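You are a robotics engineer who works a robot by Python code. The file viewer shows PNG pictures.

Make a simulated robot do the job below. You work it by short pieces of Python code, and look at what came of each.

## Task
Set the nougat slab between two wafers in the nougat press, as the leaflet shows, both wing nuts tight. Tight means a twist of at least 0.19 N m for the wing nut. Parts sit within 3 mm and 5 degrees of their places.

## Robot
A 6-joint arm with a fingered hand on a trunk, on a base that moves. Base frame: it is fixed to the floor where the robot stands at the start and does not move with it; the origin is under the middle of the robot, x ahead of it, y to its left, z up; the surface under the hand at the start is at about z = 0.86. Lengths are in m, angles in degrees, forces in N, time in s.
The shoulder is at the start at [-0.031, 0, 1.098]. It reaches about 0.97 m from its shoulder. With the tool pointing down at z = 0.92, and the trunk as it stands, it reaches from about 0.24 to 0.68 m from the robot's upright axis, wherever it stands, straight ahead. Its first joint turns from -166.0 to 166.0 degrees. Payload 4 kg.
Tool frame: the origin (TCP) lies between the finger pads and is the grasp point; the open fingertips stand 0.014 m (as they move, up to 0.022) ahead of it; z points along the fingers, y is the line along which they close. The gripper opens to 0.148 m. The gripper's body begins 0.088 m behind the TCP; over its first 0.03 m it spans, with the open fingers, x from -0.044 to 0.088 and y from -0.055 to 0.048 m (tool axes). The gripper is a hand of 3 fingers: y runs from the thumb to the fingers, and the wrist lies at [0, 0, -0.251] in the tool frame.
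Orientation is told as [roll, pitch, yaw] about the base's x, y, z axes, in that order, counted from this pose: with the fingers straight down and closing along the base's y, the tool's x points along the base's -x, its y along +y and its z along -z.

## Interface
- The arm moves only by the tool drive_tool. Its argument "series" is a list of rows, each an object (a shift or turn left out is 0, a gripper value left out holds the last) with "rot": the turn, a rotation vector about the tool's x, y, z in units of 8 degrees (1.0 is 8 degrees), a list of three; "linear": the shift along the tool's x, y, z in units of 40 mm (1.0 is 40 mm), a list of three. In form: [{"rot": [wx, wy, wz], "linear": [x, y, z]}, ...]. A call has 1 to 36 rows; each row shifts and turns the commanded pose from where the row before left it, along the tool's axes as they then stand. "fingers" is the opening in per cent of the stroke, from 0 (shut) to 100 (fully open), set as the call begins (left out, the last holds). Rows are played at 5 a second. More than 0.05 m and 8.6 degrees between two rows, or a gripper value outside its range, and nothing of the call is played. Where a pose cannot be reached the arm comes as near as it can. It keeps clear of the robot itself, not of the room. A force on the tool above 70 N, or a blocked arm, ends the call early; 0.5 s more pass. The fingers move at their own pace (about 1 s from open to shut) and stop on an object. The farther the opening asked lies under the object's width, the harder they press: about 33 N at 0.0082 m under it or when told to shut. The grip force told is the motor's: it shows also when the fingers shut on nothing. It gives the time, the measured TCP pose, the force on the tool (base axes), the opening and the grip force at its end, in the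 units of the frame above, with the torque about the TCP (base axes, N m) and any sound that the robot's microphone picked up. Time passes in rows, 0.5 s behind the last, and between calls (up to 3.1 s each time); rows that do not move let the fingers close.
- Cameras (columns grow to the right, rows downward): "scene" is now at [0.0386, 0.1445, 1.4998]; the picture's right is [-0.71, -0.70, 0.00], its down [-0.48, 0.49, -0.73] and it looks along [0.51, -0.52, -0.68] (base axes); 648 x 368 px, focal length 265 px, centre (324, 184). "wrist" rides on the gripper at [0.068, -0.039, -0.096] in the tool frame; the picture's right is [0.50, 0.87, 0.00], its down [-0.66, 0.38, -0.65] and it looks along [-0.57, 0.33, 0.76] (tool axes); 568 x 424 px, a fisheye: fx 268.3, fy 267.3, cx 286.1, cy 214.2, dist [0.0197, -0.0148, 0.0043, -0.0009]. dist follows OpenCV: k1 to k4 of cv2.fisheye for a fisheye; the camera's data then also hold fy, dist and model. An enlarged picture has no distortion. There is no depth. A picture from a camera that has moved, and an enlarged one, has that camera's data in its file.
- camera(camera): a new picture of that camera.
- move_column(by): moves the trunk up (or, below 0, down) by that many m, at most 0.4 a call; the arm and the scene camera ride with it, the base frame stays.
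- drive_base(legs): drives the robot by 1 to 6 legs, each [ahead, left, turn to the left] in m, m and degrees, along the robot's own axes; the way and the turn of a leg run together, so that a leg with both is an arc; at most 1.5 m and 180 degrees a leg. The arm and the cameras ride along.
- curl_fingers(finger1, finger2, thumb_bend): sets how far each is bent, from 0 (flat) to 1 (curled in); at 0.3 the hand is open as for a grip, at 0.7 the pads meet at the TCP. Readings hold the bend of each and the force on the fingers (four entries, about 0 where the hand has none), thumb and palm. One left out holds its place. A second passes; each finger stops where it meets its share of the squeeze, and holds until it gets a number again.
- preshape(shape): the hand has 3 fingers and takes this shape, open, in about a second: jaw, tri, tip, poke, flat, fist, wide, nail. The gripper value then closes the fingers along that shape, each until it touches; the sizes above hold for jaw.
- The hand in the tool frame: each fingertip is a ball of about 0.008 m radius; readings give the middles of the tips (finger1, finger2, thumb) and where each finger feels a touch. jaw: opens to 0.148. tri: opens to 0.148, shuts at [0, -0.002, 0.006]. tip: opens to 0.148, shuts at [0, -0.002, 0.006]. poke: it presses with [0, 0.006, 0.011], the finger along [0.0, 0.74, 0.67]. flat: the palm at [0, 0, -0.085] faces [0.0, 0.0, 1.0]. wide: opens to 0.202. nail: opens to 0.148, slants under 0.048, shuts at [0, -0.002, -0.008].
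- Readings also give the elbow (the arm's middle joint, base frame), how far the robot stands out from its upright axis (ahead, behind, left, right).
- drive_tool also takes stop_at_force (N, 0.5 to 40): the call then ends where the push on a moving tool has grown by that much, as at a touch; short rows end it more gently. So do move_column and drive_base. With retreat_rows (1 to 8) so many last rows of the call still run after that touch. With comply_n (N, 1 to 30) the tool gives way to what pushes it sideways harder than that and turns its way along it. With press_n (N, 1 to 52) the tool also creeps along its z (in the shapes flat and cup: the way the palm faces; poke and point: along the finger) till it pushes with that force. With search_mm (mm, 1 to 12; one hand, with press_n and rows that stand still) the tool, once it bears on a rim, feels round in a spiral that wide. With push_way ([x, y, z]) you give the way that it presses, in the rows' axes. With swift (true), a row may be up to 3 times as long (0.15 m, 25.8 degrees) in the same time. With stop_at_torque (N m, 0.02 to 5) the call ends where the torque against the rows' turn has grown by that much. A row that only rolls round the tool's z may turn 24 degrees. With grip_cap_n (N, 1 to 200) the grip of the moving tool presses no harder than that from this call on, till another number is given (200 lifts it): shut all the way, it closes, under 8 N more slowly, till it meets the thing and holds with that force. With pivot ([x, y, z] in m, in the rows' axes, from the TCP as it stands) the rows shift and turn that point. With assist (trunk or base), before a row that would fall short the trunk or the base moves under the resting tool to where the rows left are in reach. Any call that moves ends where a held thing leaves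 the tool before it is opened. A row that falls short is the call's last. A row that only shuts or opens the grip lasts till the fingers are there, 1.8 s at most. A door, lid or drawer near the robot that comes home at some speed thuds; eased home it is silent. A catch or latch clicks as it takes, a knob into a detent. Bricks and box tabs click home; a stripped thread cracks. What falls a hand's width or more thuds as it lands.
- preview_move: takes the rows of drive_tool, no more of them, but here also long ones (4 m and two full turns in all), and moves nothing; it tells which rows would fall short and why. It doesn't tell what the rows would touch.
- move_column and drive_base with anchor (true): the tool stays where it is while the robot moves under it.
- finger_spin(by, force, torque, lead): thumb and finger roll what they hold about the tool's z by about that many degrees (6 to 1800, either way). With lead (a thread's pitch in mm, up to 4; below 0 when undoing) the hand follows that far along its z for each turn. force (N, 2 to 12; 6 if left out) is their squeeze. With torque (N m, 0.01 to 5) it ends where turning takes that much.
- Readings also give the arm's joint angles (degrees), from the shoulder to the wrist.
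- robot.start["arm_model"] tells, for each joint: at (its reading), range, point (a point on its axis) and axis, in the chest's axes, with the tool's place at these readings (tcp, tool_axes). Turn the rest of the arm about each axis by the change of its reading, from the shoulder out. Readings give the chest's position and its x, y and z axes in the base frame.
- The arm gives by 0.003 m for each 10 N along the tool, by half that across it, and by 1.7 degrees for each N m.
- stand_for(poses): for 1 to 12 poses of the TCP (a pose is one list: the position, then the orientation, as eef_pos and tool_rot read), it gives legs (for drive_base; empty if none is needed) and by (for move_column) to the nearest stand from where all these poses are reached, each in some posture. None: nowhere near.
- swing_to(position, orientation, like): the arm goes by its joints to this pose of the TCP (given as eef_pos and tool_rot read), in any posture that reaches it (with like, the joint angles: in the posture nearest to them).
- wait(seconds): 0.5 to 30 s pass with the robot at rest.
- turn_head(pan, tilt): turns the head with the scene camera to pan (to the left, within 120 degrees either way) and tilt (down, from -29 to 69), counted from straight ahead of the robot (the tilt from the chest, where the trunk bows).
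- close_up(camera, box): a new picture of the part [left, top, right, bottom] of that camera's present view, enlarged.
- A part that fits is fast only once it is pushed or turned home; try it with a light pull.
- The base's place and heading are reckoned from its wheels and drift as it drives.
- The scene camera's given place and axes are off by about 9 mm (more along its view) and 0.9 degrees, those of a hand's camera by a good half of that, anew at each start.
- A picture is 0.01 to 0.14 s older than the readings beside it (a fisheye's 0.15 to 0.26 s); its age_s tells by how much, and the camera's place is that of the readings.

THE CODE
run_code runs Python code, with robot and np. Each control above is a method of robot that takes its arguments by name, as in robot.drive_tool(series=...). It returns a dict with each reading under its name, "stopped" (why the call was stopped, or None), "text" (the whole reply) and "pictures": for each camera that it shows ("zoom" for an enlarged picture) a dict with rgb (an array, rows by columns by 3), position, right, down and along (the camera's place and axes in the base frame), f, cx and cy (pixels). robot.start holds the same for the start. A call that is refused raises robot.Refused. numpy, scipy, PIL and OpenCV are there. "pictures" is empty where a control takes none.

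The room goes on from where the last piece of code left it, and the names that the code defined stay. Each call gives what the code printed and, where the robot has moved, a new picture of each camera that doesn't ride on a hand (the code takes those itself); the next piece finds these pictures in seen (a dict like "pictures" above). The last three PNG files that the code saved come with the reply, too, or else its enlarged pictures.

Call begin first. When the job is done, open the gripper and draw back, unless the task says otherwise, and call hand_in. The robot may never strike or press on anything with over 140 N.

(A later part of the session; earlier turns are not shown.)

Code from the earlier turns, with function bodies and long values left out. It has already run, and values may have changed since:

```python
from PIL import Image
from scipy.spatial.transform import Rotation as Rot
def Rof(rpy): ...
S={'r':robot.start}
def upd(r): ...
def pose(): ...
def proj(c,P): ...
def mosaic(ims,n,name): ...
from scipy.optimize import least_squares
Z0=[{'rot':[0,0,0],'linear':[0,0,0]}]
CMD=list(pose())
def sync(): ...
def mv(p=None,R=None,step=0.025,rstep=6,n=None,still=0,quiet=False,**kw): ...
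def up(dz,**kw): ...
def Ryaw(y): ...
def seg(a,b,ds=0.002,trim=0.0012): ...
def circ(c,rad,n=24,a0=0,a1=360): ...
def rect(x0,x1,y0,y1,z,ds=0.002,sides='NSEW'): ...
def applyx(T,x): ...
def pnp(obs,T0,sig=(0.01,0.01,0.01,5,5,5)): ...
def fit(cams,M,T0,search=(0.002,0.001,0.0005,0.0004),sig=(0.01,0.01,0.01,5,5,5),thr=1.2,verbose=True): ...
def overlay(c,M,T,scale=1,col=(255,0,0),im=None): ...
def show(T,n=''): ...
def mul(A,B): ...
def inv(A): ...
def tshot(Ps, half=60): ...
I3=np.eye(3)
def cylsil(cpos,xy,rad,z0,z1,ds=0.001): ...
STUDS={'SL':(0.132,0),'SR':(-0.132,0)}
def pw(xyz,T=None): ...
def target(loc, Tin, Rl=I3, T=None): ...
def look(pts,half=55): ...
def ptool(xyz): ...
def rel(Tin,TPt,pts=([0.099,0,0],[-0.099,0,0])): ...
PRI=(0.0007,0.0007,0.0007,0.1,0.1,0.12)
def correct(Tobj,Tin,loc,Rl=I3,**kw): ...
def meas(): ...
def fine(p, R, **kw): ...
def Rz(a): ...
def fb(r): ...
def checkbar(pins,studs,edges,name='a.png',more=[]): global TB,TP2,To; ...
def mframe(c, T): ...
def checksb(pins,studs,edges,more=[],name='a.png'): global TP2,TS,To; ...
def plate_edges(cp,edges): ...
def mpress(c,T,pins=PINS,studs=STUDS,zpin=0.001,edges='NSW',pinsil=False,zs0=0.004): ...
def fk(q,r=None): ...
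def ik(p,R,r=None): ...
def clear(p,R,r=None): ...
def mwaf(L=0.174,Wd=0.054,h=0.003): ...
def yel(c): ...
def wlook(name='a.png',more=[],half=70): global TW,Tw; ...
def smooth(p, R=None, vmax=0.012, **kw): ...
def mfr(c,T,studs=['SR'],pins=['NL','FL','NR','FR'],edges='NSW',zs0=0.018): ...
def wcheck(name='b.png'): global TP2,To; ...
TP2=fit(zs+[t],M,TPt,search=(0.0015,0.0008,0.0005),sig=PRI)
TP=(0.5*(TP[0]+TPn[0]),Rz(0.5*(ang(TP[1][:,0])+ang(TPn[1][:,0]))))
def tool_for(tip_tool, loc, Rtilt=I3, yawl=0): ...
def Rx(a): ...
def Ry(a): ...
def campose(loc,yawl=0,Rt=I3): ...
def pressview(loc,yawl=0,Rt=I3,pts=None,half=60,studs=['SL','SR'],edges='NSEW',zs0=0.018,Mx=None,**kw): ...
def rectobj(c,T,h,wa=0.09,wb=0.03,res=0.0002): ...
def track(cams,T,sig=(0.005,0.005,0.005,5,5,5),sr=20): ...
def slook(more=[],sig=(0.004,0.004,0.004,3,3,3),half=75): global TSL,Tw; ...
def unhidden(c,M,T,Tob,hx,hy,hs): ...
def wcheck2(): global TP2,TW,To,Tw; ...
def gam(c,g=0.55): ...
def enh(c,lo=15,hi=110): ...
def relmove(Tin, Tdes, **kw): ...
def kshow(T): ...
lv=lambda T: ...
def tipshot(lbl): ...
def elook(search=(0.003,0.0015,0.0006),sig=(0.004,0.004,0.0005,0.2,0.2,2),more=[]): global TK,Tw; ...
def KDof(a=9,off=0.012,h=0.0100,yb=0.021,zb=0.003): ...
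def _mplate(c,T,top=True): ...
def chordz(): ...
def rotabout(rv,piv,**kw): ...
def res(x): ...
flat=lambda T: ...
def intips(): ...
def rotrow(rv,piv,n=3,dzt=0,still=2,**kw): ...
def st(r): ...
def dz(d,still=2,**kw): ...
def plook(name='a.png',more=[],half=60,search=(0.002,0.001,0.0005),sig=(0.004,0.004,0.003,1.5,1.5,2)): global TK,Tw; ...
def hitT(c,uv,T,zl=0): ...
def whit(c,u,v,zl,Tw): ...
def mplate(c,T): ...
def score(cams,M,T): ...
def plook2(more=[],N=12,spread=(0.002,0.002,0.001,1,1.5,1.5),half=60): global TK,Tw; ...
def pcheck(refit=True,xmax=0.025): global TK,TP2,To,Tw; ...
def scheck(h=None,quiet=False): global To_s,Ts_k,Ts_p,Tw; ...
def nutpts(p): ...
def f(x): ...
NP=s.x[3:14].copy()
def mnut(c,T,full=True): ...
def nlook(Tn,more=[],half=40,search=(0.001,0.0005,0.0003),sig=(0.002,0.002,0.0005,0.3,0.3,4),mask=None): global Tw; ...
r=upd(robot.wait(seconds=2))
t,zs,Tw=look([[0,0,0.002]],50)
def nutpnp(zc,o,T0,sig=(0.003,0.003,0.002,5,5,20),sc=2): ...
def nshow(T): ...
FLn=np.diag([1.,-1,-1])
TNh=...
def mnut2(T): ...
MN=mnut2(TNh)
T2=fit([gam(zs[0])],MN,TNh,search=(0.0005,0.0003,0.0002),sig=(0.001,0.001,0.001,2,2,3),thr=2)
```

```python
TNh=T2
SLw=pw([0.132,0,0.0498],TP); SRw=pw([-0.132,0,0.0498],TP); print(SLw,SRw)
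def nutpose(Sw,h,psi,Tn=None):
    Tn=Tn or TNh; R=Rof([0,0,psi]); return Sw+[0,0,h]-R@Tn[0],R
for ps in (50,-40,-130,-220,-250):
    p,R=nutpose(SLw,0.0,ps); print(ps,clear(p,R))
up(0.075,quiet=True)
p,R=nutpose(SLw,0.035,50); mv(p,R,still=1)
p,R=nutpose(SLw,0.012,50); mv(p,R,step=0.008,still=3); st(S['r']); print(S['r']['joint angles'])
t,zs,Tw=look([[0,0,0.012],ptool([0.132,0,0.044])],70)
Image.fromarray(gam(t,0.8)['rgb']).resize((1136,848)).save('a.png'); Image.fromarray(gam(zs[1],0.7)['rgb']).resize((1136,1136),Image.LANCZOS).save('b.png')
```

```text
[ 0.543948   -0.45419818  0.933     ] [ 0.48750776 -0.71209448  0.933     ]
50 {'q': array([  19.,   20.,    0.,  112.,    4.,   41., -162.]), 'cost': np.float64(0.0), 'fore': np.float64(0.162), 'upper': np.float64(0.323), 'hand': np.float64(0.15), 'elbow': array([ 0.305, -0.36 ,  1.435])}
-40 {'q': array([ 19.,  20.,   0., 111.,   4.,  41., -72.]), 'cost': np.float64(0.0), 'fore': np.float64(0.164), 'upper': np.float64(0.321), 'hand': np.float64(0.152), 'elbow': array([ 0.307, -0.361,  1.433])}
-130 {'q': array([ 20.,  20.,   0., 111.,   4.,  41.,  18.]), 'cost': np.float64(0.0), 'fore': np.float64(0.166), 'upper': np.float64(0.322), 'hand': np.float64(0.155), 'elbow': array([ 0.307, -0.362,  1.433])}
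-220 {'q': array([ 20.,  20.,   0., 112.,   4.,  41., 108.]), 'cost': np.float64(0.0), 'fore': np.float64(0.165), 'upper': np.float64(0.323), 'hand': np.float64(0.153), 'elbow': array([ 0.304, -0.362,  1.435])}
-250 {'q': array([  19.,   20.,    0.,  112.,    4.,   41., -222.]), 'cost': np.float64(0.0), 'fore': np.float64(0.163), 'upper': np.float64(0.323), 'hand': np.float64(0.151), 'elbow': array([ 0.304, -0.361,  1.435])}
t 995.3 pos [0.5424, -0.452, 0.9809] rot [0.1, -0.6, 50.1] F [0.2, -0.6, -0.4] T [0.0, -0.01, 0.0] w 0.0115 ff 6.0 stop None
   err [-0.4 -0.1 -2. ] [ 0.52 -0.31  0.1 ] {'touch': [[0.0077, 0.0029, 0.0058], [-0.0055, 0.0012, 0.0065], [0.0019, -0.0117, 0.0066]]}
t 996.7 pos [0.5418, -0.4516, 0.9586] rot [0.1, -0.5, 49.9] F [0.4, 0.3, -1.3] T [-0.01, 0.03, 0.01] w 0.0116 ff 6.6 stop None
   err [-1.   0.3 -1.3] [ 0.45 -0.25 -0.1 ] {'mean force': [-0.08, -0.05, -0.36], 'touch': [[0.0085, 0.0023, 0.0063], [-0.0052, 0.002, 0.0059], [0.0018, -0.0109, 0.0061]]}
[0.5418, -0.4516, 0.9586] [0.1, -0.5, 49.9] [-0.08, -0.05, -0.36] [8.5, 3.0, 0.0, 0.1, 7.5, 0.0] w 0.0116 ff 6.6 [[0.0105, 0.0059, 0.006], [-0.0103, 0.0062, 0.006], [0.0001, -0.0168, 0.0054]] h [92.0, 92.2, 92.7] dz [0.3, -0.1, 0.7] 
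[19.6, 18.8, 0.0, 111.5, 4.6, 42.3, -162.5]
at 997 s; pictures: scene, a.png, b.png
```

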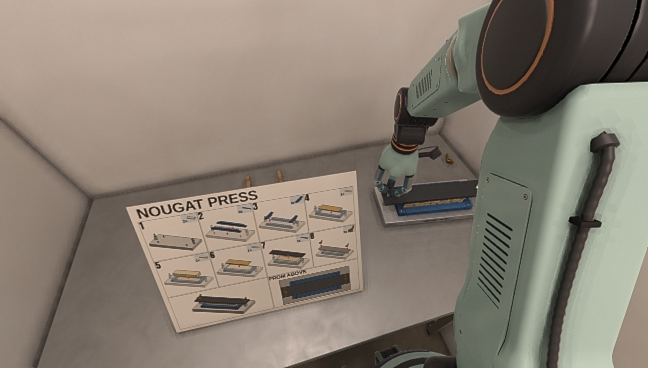

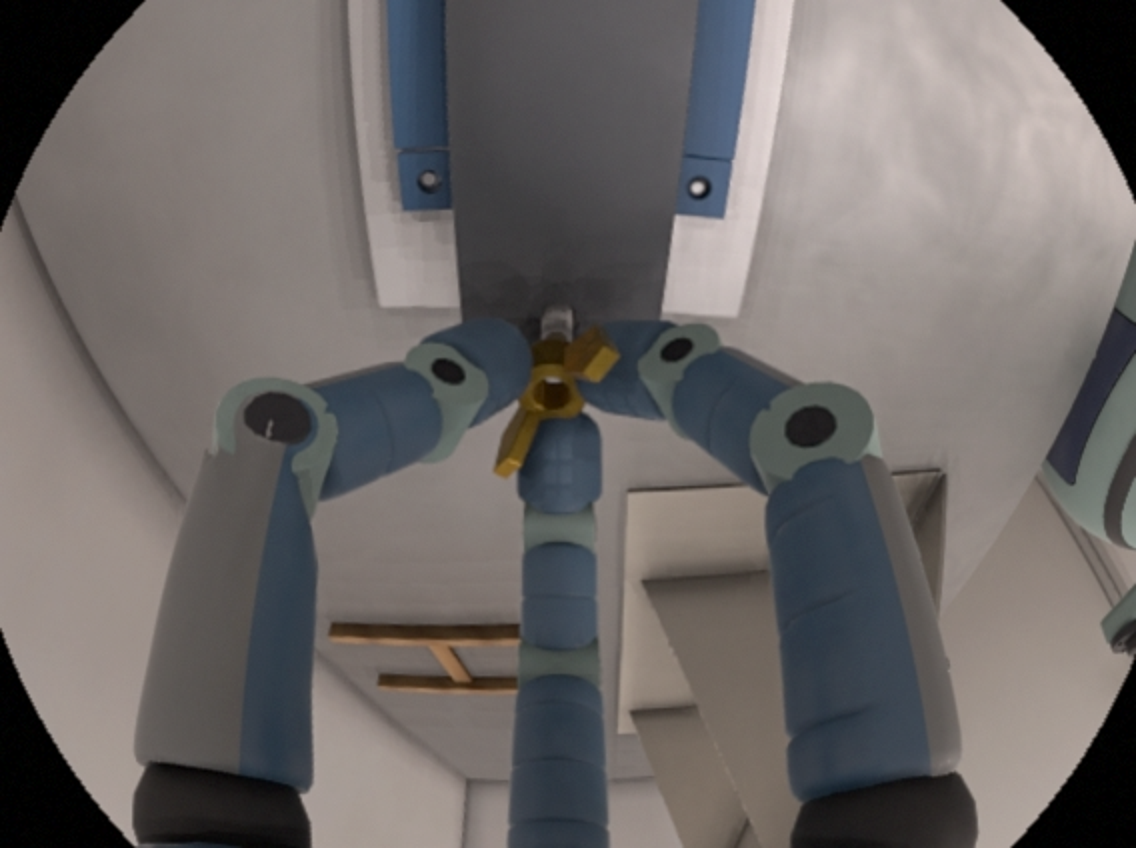

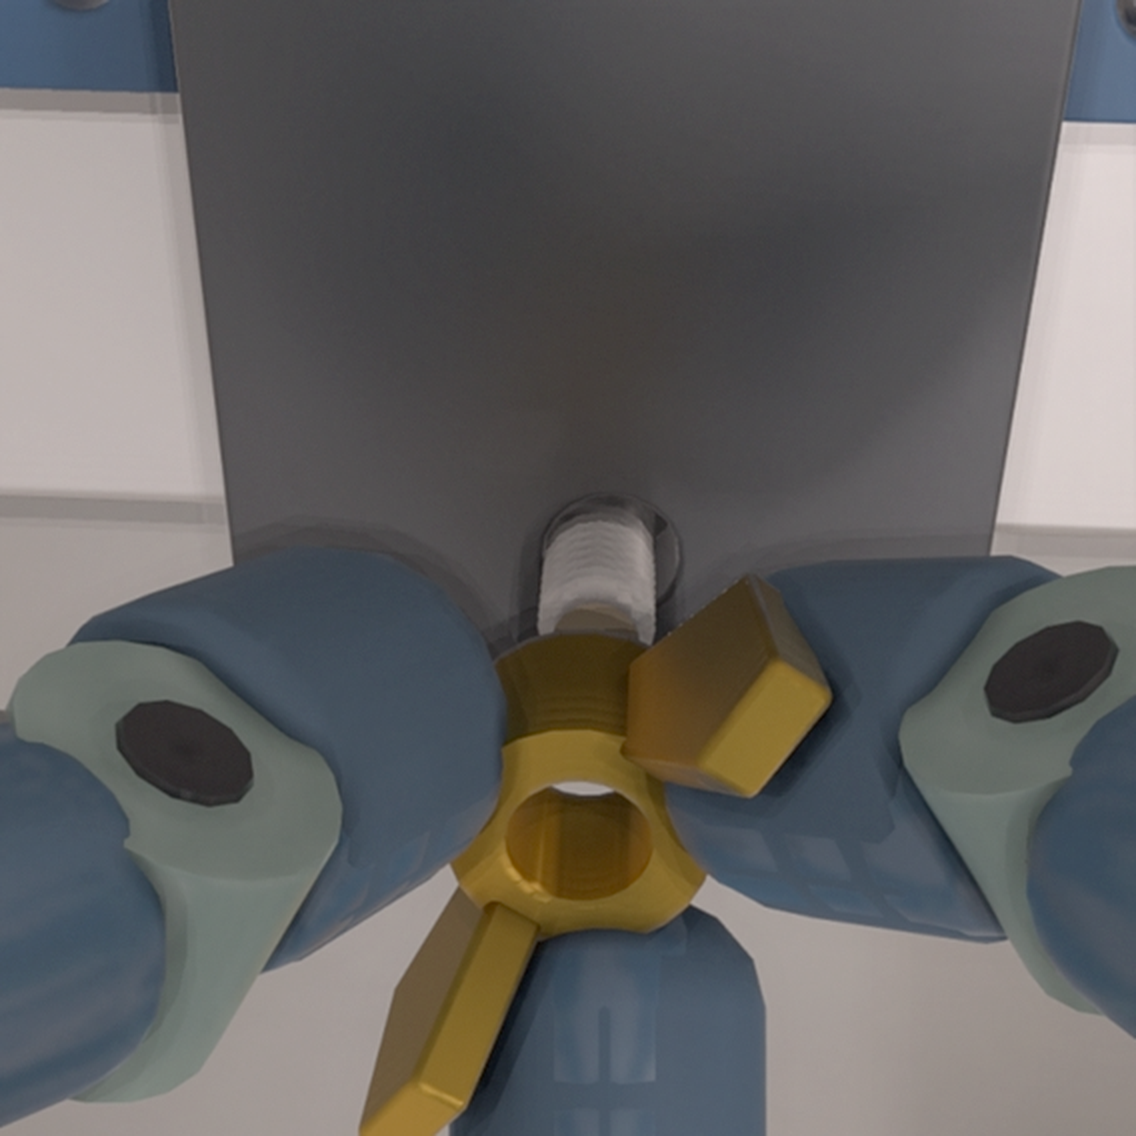

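```python
def ncheck(sx=1,refit=True,topvis=True):
    global TNh,Tw,TP2,Ton
    k='SL' if sx>0 else 'SR'
    t,zs,Tw=look([[0,0,0.006],ptool([sx*0.128,0,0.044]),ptool([sx*0.11,0.045,0.012]),ptool([sx*0.11,-0.045,0.012])],50)
    if refit:
        TNh=fit([gam(zs[0])],MN,TNh,search=(0.0007,0.0004,0.0002),sig=(0.001,0.001,0.0003,1,1,3),thr=2); nshow(TNh)
    TPt=mul(inv(Tw),TP); cp=TPt[1].T@(t['position']-TPt[0])
    M=np.vstack([mpress(t,TPt,['NL','FL'] if sx>0 else ['NR','FR'],[],edges='NSE' if sx>0 else 'NSW'),cylsil(cp,STUDS[k],0.004,0.041,0.047,0.0004)])
    hid=~unhidden(t,M,TPt,mul(TPt,(np.array([0,0,0.030]),I3)),0.148,0.029,[0,0.010])
    M=M[(~hid|(M[:,2]>0.04))&(M[:,0]*sx>0.04)]
    TP2=fit([gam(z) for z in zs[1:]]+[gam(t)],M,TPt,search=(0.002,0.001,0.0005),sig=PRI,thr=2)
    Ton=mul(inv(TP2),TNh); print('nut-stud mm (press axes)',((Ton[0]-[sx*0.132,0,0.0498])*1000).round(2),'tilt',np.degrees(Ton[1][:2,2]).round(2))
    Tk=mul(inv(TP),mul(Tw,TNh)); print('   kinematic',((Tk[0]-[sx*0.132,0,0.0498])*1000).round(2),'tilt',np.degrees(Tk[1][:2,2]).round(2))
    Mv=np.vstack([M,circ([sx*0.132,0,0.0498],0.003,30)])
    mosaic([overlay(gam(z,0.7),Mv,TP2,col=(0,255,0),im=overlay(gam(z,0.7),MN,TNh)) for z in zs],2,'b.png')
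    return t,zs
t,zs=ncheck(1)
```

```text
fit n 118 of 138 median res 0.21 inl 1.0 dx mm [ 0.25 -0.23 -0.15] deg [ 0.99  0.27 -1.09]
nut in tool mm [ 1.25 -2.56 14.71] deg [0.58 0.05 5.88]
fit n 251 of 145 median res 0.62 inl 0.85 dx mm [0.29 0.14 0.94] deg [ 0.2   0.01 -0.23]
nut-stud mm (press axes) [-0.08 -0.7  12.21] tilt [-0.23  0.47]
   kinematic [-0.16  0.27 11.03] tilt [-0.14  0.65]
at 997 s; pictures: b.png
```

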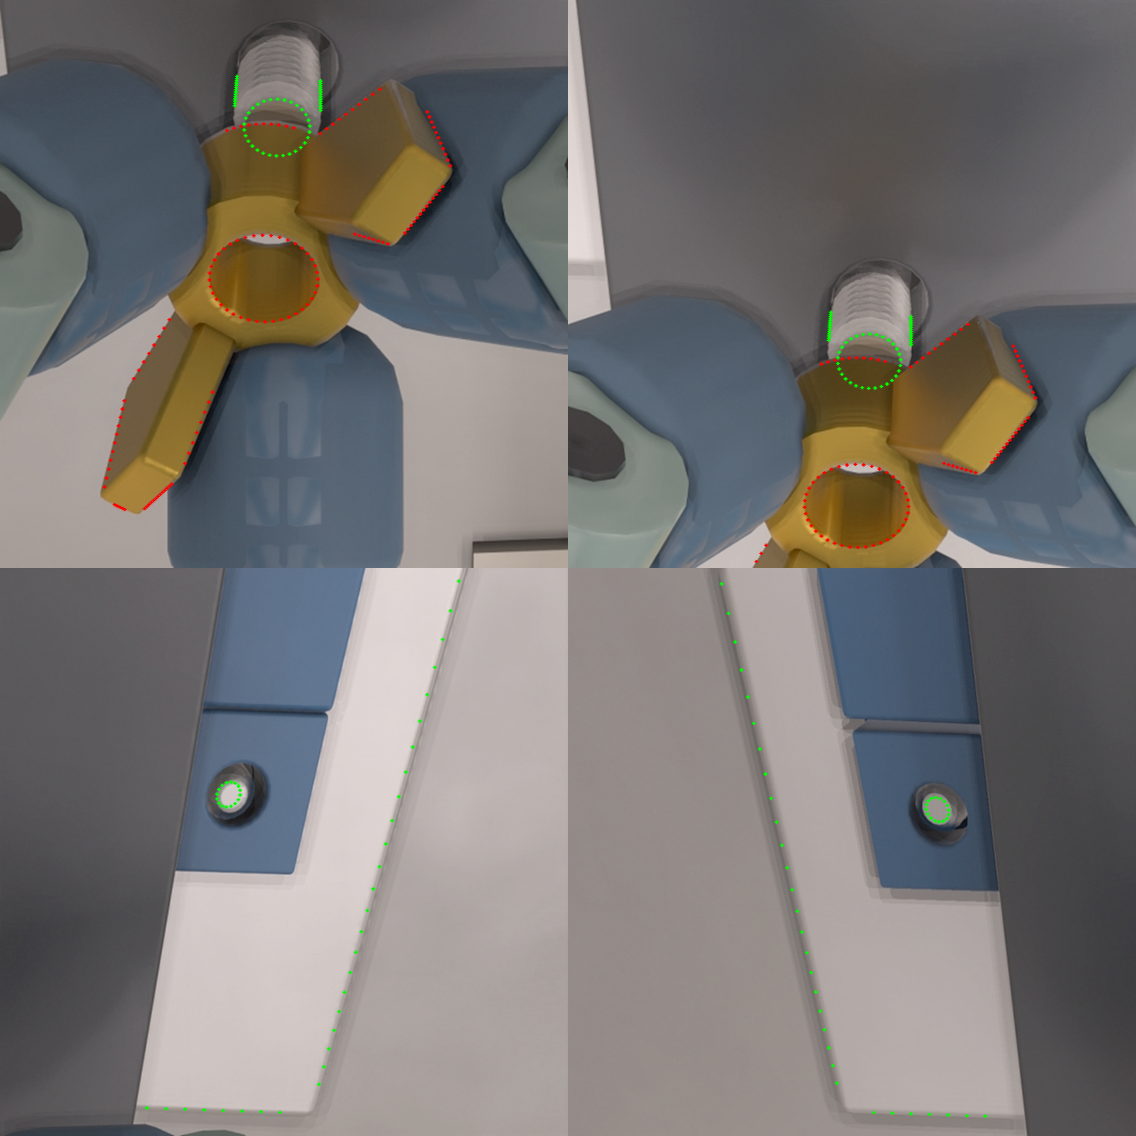

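```python
mv(CMD[0]+TP[1]@[0.0001,0.0006,-0.0095],step=0.004,still=3,quiet=True); st(S['r'])
t,zs=ncheck(1)
```

```text
[0.5424, -0.452, 0.9493] [0.1, -0.5, 49.9] [-0.19, 0.1, -0.15] [8.3, 2.8, 0.0, 0.0, 7.5, 0.1] w 0.0122 ff 5.9 [[0.0105, 0.0059, 0.006], [-0.0104, 0.0052, 0.0052], [0.0001, -0.0168, 0.0054]] h [82.7, 83.7, 83.4] dz [-0.3, 1.0, 0.7] 
fit n 119 of 138 median res 0.21 inl 1.0 dx mm [-0.3   0.01 -0.19] deg [-0.84 -1.66  0.24]
nut in tool mm [ 0.95 -2.55 14.52] deg [-0.35 -1.56  6.13]
fit n 203 of 144 median res 0.73 inl 0.75 dx mm [ 0.06 -0.19  0.33] deg [-1.09  0.46 -0.04]
nut-stud mm (press axes) [-0.15  1.    1.88] tilt [-1.91  1.77]
   kinematic [-0.39 -0.1   1.79] tilt [-2.02  0.59]
at 998 s; pictures: scene, b.png
```

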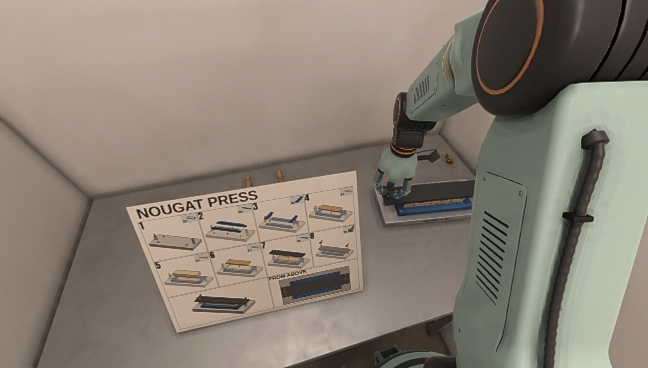

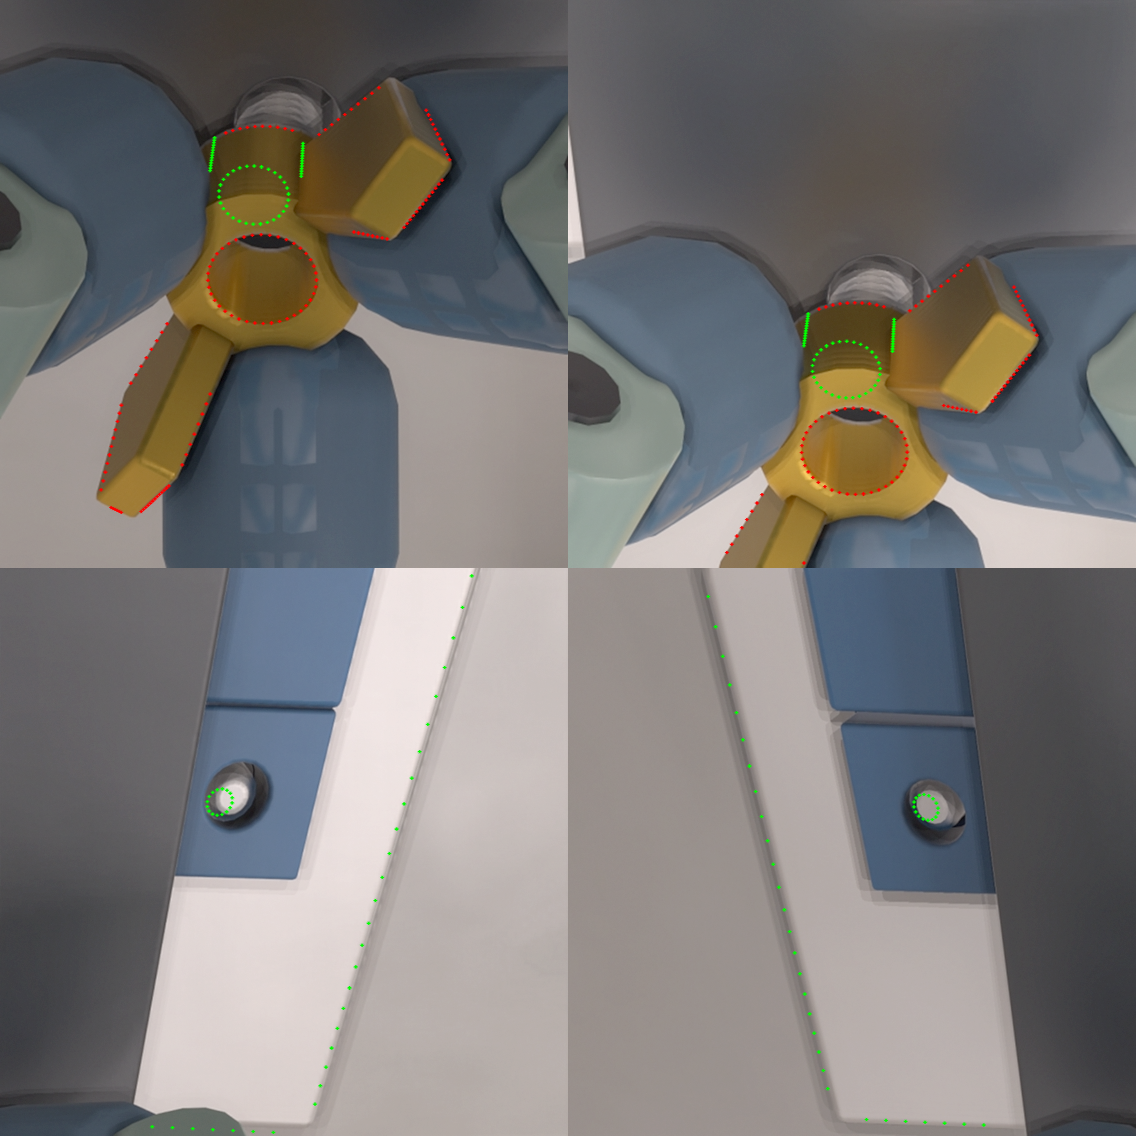

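```python
def ncheck(sx=1,refit=True,sil=False):
    global TNh,Tw,TP2,Ton
    k='SL' if sx>0 else 'SR'
    t,zs,Tw=look([[0,0,0.006],ptool([sx*0.128,0,0.044]),ptool([sx*0.11,0.045,0.012]),ptool([sx*0.11,-0.045,0.012])],50)
    if refit:
        TNh=fit([gam(zs[0])],MN,TNh,search=(0.001,0.0007,0.0004,0.0002),sig=(0.001,0.001,0.0005,1,1,3),thr=2); nshow(TNh)
    TPt=mul(inv(Tw),TP); cp=TPt[1].T@(t['position']-TPt[0])
    M=np.vstack([mpress(t,TPt,['NL','FL'] if sx>0 else ['NR','FR'],[],edges='NSE' if sx>0 else 'NSW')]+([cylsil(cp,STUDS[k],0.004,0.041,0.047,0.0004)] if sil else []))
    hid=~unhidden(t,M,TPt,mul(TPt,(np.array([0,0,0.030]),I3)),0.148,0.029,[0,0.010])
    M=M[(~hid|(M[:,2]>0.04))&(M[:,0]*sx>0.04)&((M[:,0]*sx<0.145)|(abs(M[:,1])>0.052)|(M[:,2]>0.04))]
    TP2=fit([gam(z) for z in zs[1:]]+[gam(t)],M,TPt,search=(0.002,0.001,0.0005),sig=(0.001,0.001,0.0005,0.03,0.03,0.1),thr=2)
    Ton=mul(inv(TP2),TNh); print('nut-stud mm (press axes)',((Ton[0]-[sx*0.132,0,0.0498])*1000).round(2),'tilt',np.degrees(Ton[1][:2,2]).round(2))
    Tk=mul(inv(TP),mul(Tw,TNh)); print('   kinematic',((Tk[0]-[sx*0.132,0,0.0498])*1000).round(2),'tilt',np.degrees(Tk[1][:2,2]).round(2),'yaw',np.degrees(np.arctan2(Tk[1][1,0],Tk[1][0,0])).round(1))
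    Mv=np.vstack([M,circ([sx*0.132,0,0.0498],0.003,30),circ([sx*0.132,0,0.040],0.004,30)])
    mosaic([overlay(gam(z,0.7),Mv,TP2,col=(0,255,0),im=overlay(gam(z,0.7),MN,TNh)) for z in zs],2,'b.png')
    return t,zs
mv(CMD[0]+TP[1]@[0.0,0.0007,-0.001],still=3,quiet=True); st(S['r'])
for i in range(8):
    r=dz(-0.001,still=3)
    if r['mean force'][2]>1.5: break
print(r['text'].split('\n')[-1], r.get('sound'))
t,zs=ncheck(1)
```

```text
[0.5419, -0.4519, 0.9472] [0.1, -0.5, 49.9] [0.18, -0.04, -0.19] [8.4, 2.9, 0.0, 0.0, 7.5, 0.0] w 0.0122 ff 6.3 [[0.0105, 0.0059, 0.006], [-0.0104, 0.0052, 0.0052], [0.0001, -0.0168, 0.0054]] h [80.6, 81.6, 81.3] dz [0.3, 1.2, 0.7] 
[0.5425, -0.4515, 0.9473] [0.1, -0.5, 49.9] [0.19, -0.19, -0.37] [8.3, 2.8, 0.0, 0.1, 7.3, 0.1] w 0.0122 ff 6.2 [[0.0113, 0.0056, 0.0046], [-0.0093, 0.0054, 0.0064], [0.0001, -0.0168, 0.0054]] h [82.1, 80.5, 81.4] dz [0.5, -0.8, 0.5] 
[0.5425, -0.4515, 0.9474] [0.1, -0.5, 49.9] [-0.03, 0.03, -0.01] [8.2, 2.8, 0.0, 0.0, 7.4, 0.1] w 0.0122 ff 6.0 [[0.0113, 0.0056, 0.0046], [-0.0093, 0.0054, 0.0064], [0.0001, -0.0168, 0.0054]] h [82.2, 80.6, 81.5] dz [0.8, 0.4, 0.4] 
[0.5416, -0.4516, 0.9457] [0.1, -0.5, 49.9] [-0.04, 0.35, -0.15] [8.3, 2.9, 0.1, 0.0, 7.3, 0.0] w 0.0122 ff 6.1 [[0.0113, 0.0056, 0.0046], [-0.0093, 0.0054, 0.0064], [0.0001, -0.0168, 0.0054]] h [80.5, 78.9, 79.8] dz [0.1, -0.6, 0.6] 
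[0.5407, -0.4512, 0.9445] [0.1, -0.5, 49.9] [0.09, -0.06, -0.27] [8.3, 3.0, 0.1, 0.0, 7.3, 0.1] w 0.0122 ff 5.8 [[0.0113, 0.0056, 0.0046], [-0.0093, 0.0054, 0.0064], [0.0001, -0.0168, 0.0054]] h [79.3, 77.7, 78.6] dz [-0.5, -0.6, 0.7] 
[0.5418, -0.452, 0.9418] [0.0, -0.5, 49.9] [0.34, 0.73, -0.88] [8.2, 2.9, 0.0, 0.1, 7.6, 0.0] w 0.0122 ff 5.8 [[0.0113, 0.0056, 0.0046], [-0.0102, 0.0048, 0.0066], [0.0001, -0.0168, 0.0054]] h [76.6, 74.8, 75.9] dz [0.4, -0.9, 0.9] 
[0.5418, -0.4523, 0.9416] [0.1, -0.5, 49.9] [1.08, 2.11, -0.62] [8.0, 3.7, 0.0, 0.1, 7.4, 0.0] w 0.0122 ff 6.1 [[0.0113, 0.0056, 0.0046], [-0.0108, 0.0055, 0.0055], [0.0001, -0.0168, 0.0054]] h [76.4, 75.7, 75.7] dz [-0.1, -0.1, 0.2] 
[0.5418, -0.4522, 0.9413] [0.0, -0.5, 49.9] [0.62, 1.21, 1.83] [8.4, 3.3, 0.0, 0.0, 7.8, 0.0] w 0.0123 ff 5.8 [[0.0113, 0.0056, 0.0046], [-0.0105, 0.006, 0.006], [0.0001, -0.0168, 0.0054]] h [76.1, 74.9, 75.4] dz [-0.3, -0.2, 0.0] 
head pan, tilt: [-19.9, 50.0] None
fit n 117 of 138 median res 0.15 inl 1.0 dx mm [ 0.05  0.09 -0.56] deg [1.55 1.48 0.18]
nut in tool mm [ 1.   -2.46 13.97] deg [ 1.28 -0.16  6.3 ]
fit n 169 of 108 median res 0.6 inl 0.83 dx mm [0.19 0.32 1.28] deg [ 0.01 -0.01 -0.21]
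nut-stud mm (press axes) [-0.41 -0.14 -4.32] tilt [0.08 1.35]
   kinematic [-0.42  0.73 -5.6 ] tilt [0.07 1.37] yaw 146.0
at 1005 s; pictures: scene, b.png
```

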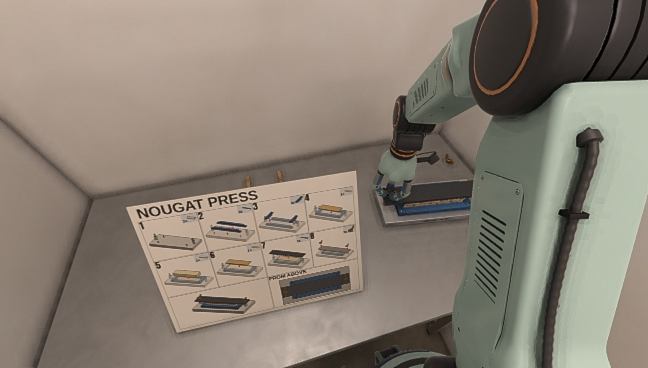

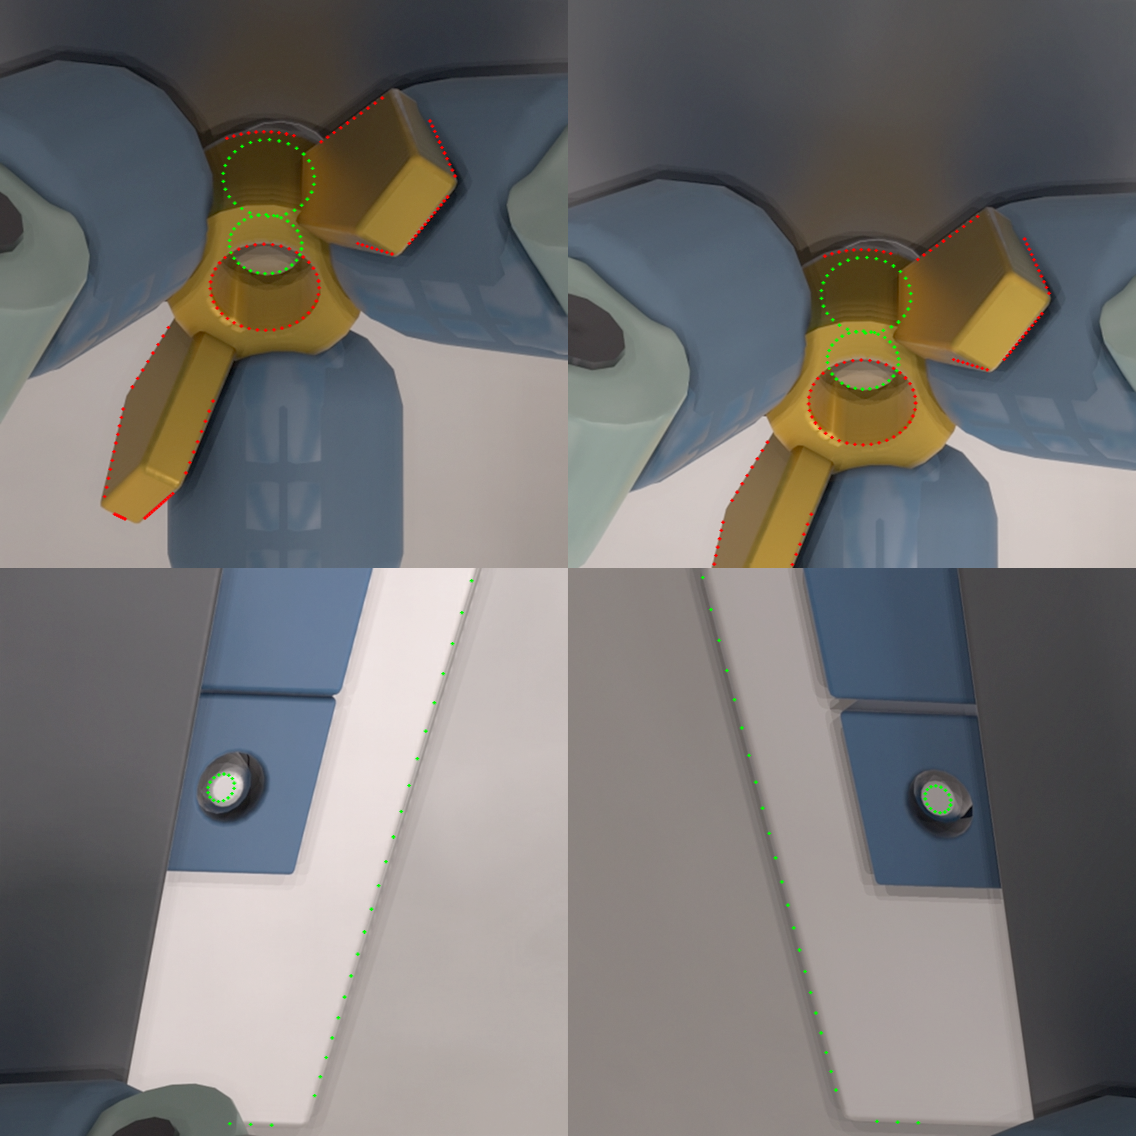

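```python
def turn(deg,piv,per=12,lead=0.00125,still=2,quiet=False,**kw):
    n=int(np.ceil(abs(deg)/per)); d=lead*deg/360
    rows=[{'rot':[0,0,deg/n/8],'linear':[0,0,d/n/0.04]}]*n+Z0*still
    R_0=pose()[1]
    r=upd(robot.drive_tool(series=rows,pivot=list(map(float,piv)),**kw))
    if r['stopped']: sync()
    else:
        Rn=CMD[1]@Rz(deg); CMD[:]=[CMD[0]+CMD[1]@np.array(piv)-Rn@np.array(piv)+CMD[1]@[0,0,d],Rn]
    if not quiet: print(r['eef_pos'],r['tool_rot'],'F',r.get('mean force') or r['ft_force'],'T',r['torque'],[r['finger forces'][i] for i in (0,1,4)],'j6',r['joint angles'][-1],r['stopped'] or '',[l for l in r['text'].split('\n') if 'sound' in l or 'heard' in l])
    return r
PV=[0.001,-0.0025,0.010]
for i in range(5):
    r=turn(60,PV)
    if r['stopped'] or abs(r['torque'][2])>0.12: break
t,zs=ncheck(1)
```

```text
[0.5444, -0.4525, 0.9406] [0.2, -0.1, -10.2] F [1.37, -0.45, 2.66] T [-0.03, 0.0, 0.05] [8.0, 3.5, 8.3] j6 -102.1  []
[0.5444, -0.4539, 0.9415] [0.0, 0.2, -70.1] F [1.29, -0.51, 3.18] T [0.04, 0.01, 0.04] [8.9, 3.8, 8.2] j6 -42.1  []
[0.5441, -0.457, 0.9412] [-0.2, 0.4, -129.9] F [0.59, 0.04, 0.37] T [0.01, 0.0, 0.02] [8.8, 3.4, 8.0] j6 17.1  []
[0.5426, -0.4571, 0.9417] [-0.4, 0.1, 169.9] F [-1.31, 1.1, -0.62] T [0.05, 0.0, 0.0] [7.8, 3.7, 8.8] j6 76.9  []
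[0.5402, -0.4547, 0.9413] [-0.3, -0.1, 109.8] F [0.17, 0.58, -0.14] T [0.03, 0.01, 0.02] [7.8, 3.5, 8.6] j6 137.1  []
fit n 121 of 138 median res 0.24 inl 1.0 dx mm [ 0.63 -0.14 -0.55] deg [-0.36  0.5  -2.67]
nut in tool mm [ 1.64 -2.61 13.41] deg [0.94 0.32 3.62]
fit n 90 of 89 median res 0.51 inl 0.84 dx mm [0.47 1.58 0.37] deg [-0.01 -0.    0.08]
nut-stud mm (press axes) [-0.02 -0.95 -4.54] tilt [-0.54  1.15]
   kinematic [-1.25 -0.05 -4.92] tilt [-0.53  1.14] yaw -151.5
at 1013 s; pictures: scene, b.png
```

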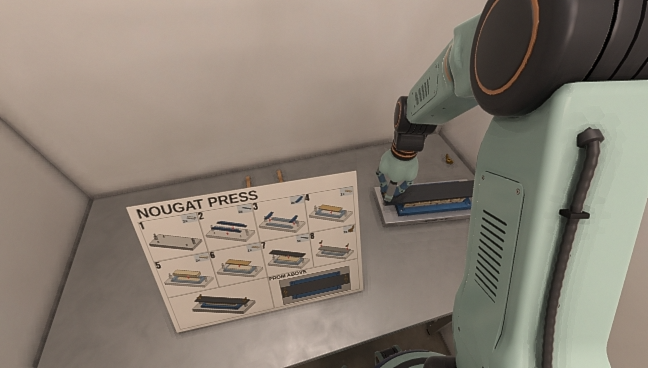

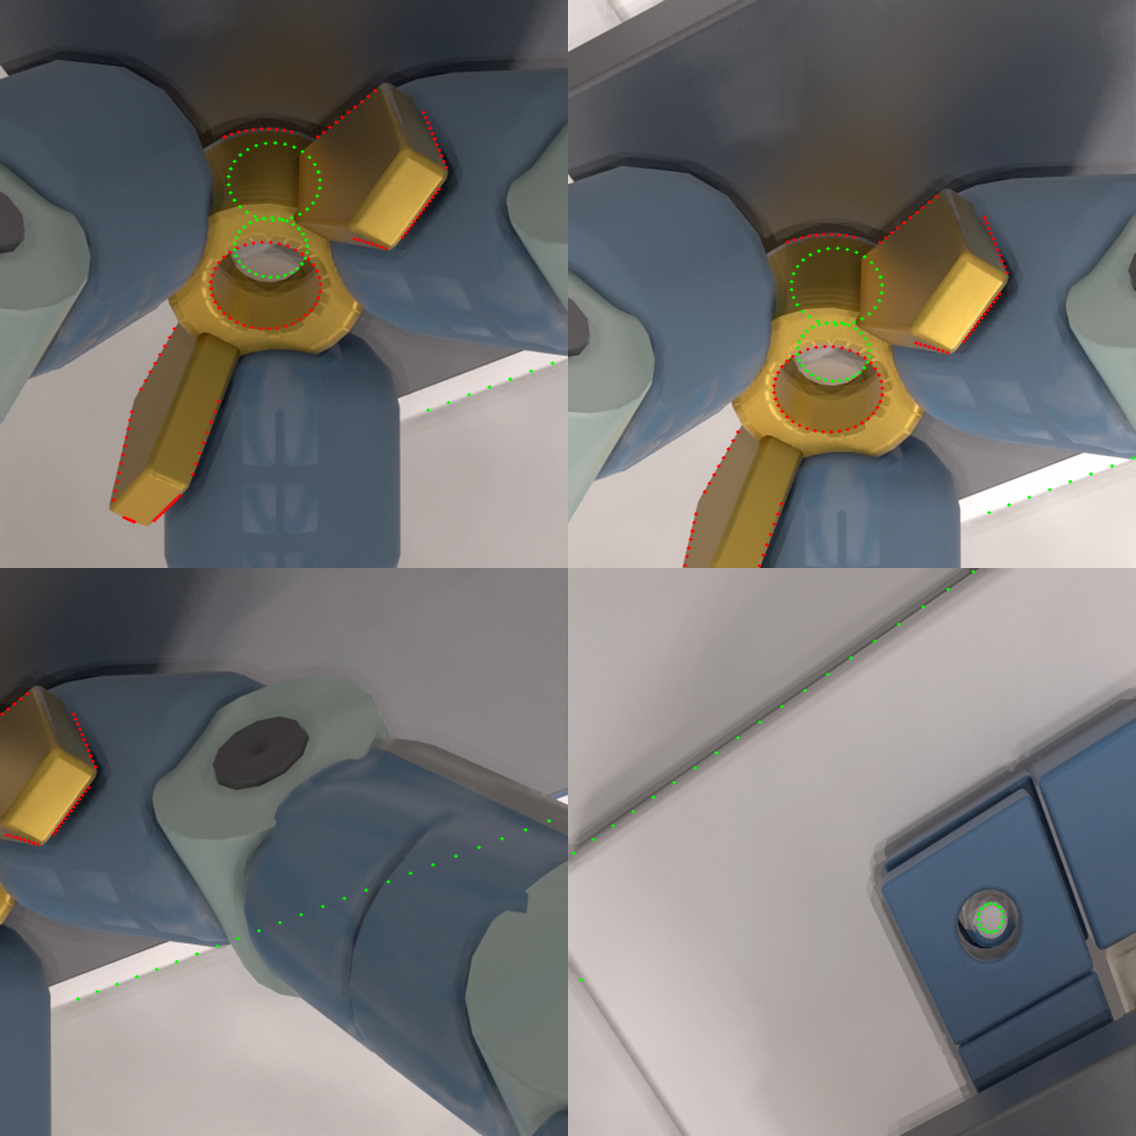

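```python
r=dz(0.0015,still=3); r=dz(0.001,still=3)
t,zs,Tw=look([[0,0,0.006]],30); im1=gam(zs[0],0.7)['rgb']
r=dz(-0.0025,still=3)
t,zs,Tw=look([[0,0,0.006]],30); im2=gam(zs[0],0.7)['rgb']
mosaic([im1,im2],2,'b.png')
```

```text
[0.5404, -0.4546, 0.9416] [-0.3, -0.3, 109.9] [0.75, 0.78, -2.08] [8.2, 2.8, 0.0, 0.0, 7.6, 0.1] w 0.0122 ff 5.5 [[0.0109, 0.006, 0.0048], [-0.0103, 0.0063, 0.0067], [-0.0003, -0.0166, 0.0061]] h [76.2, 74.4, 75.1] dz [0.2, -1.4, -0.4] 
[0.5412, -0.4538, 0.9422] [-0.3, -0.3, 109.9] [-0.11, 0.07, -4.46] [7.8, 2.8, 0.0, 0.0, 6.9, 0.0] w 0.0121 ff 5.8 [[0.0114, 0.007, 0.0056], [-0.0103, 0.0063, 0.0067], [0.001, -0.0152, 0.0067]] h [76.0, 75.0, 75.1] dz [0.4, -0.8, -0.3] 
[0.5406, -0.4536, 0.9411] [-0.3, -0.2, 110.0] [1.83, -0.31, -0.88] [8.5, 2.5, 0.0, 0.0, 8.1, 0.0] w 0.0121 ff 5.9 [[0.0123, 0.0063, 0.0045], [-0.0095, 0.0063, 0.006], [0.0001, -0.0158, 0.0052]] h [76.0, 74.6, 75.5] dz [1.5, 0.7, 1.0]
at 1015 s; pictures: scene, b.png
```

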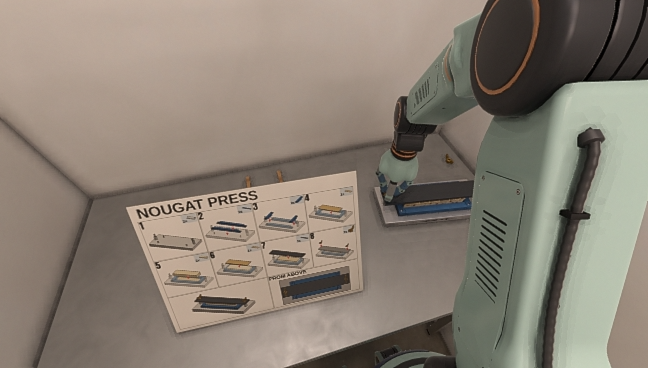

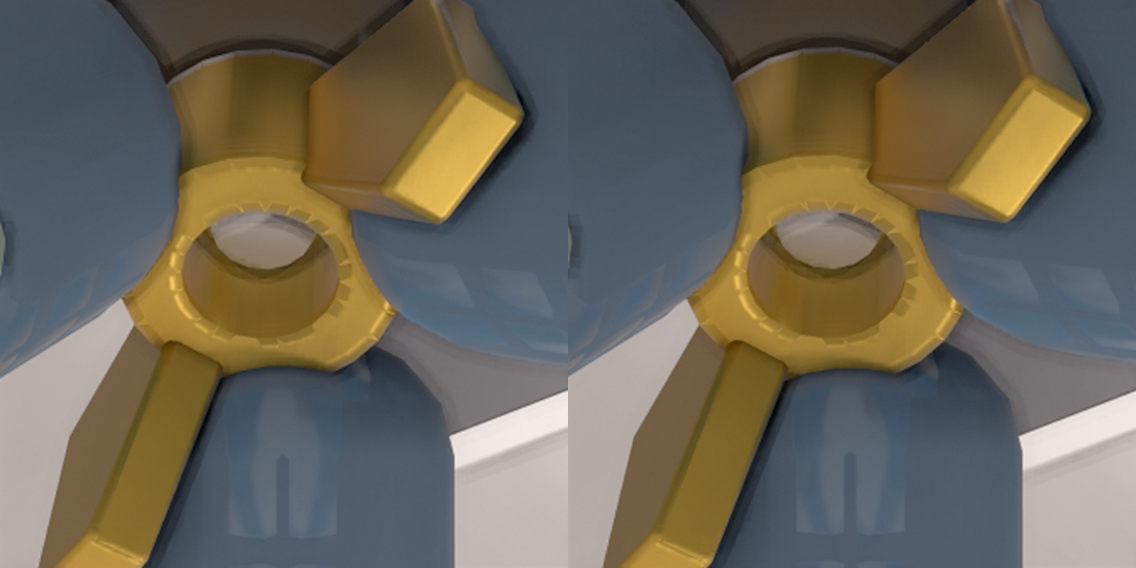

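```python
r=upd(robot.drive_tool(series=Z0*7,fingers=38,grip_cap_n=10)); st(r)
r=turn(-180,[0,-0.002,0.01],per=20,lead=0)
st(r)
t,zs,Tw=look([[0,0,0.006]],45)
Tn=(np.array([0,-0.002,0.0135]),Rz(3)@FLn)
Tn=fit([gam(zs[0])],MN,Tn,search=(0.002,0.001,0.0007,0.0004,0.0002),sig=(0.002,0.002,0.001,0.3,0.3,5),thr=2); nshow(Tn)
Image.fromarray(overlay(gam(zs[0],0.7),MN,Tn,2)).save('b.png')
```

```text
[0.5406, -0.4536, 0.9411] [-0.3, -0.3, 110.0] [0.24, -0.05, 0.18] [0.0, 0.0, 0.0, 0.0, 0.0, 0.1] w 0.0565 ff 0.0 [[0.0316, 0.0179, 0.0052], [-0.0311, 0.0174, 0.0061], [-0.0003, -0.0367, 0.0066]] h [75.1, 74.6, 74.2] dz [None, None, None] 
[0.5435, -0.4546, 0.9412] [0.2, 0.2, -69.9] F [-0.03, 0.27, -0.22] T [-0.01, -0.03, 0.01] [0.1, 0.1, 0.0] j6 -42.7  []
[0.5435, -0.4546, 0.9412] [0.2, 0.2, -69.9] [-0.03, 0.27, -0.22] [0.1, 0.1, 0.0, 0.0, 0.0, 0.0] w 0.0565 ff 0.1 [[0.0316, 0.0179, 0.0052], [-0.0311, 0.0174, 0.0061], [-0.0003, -0.0367, 0.0066]] h [75.7, 74.6, 74.0] dz [None, None, None] 
fit n 117 of 138 median res 0.15 inl 1.0 dx mm [ 0.08  0.54 -0.48] deg [0.51 0.26 0.36]
nut in tool mm [ 0.08 -1.46 13.02] deg [0.52 0.25 3.36]
at 1020 s; pictures: scene, b.png
```

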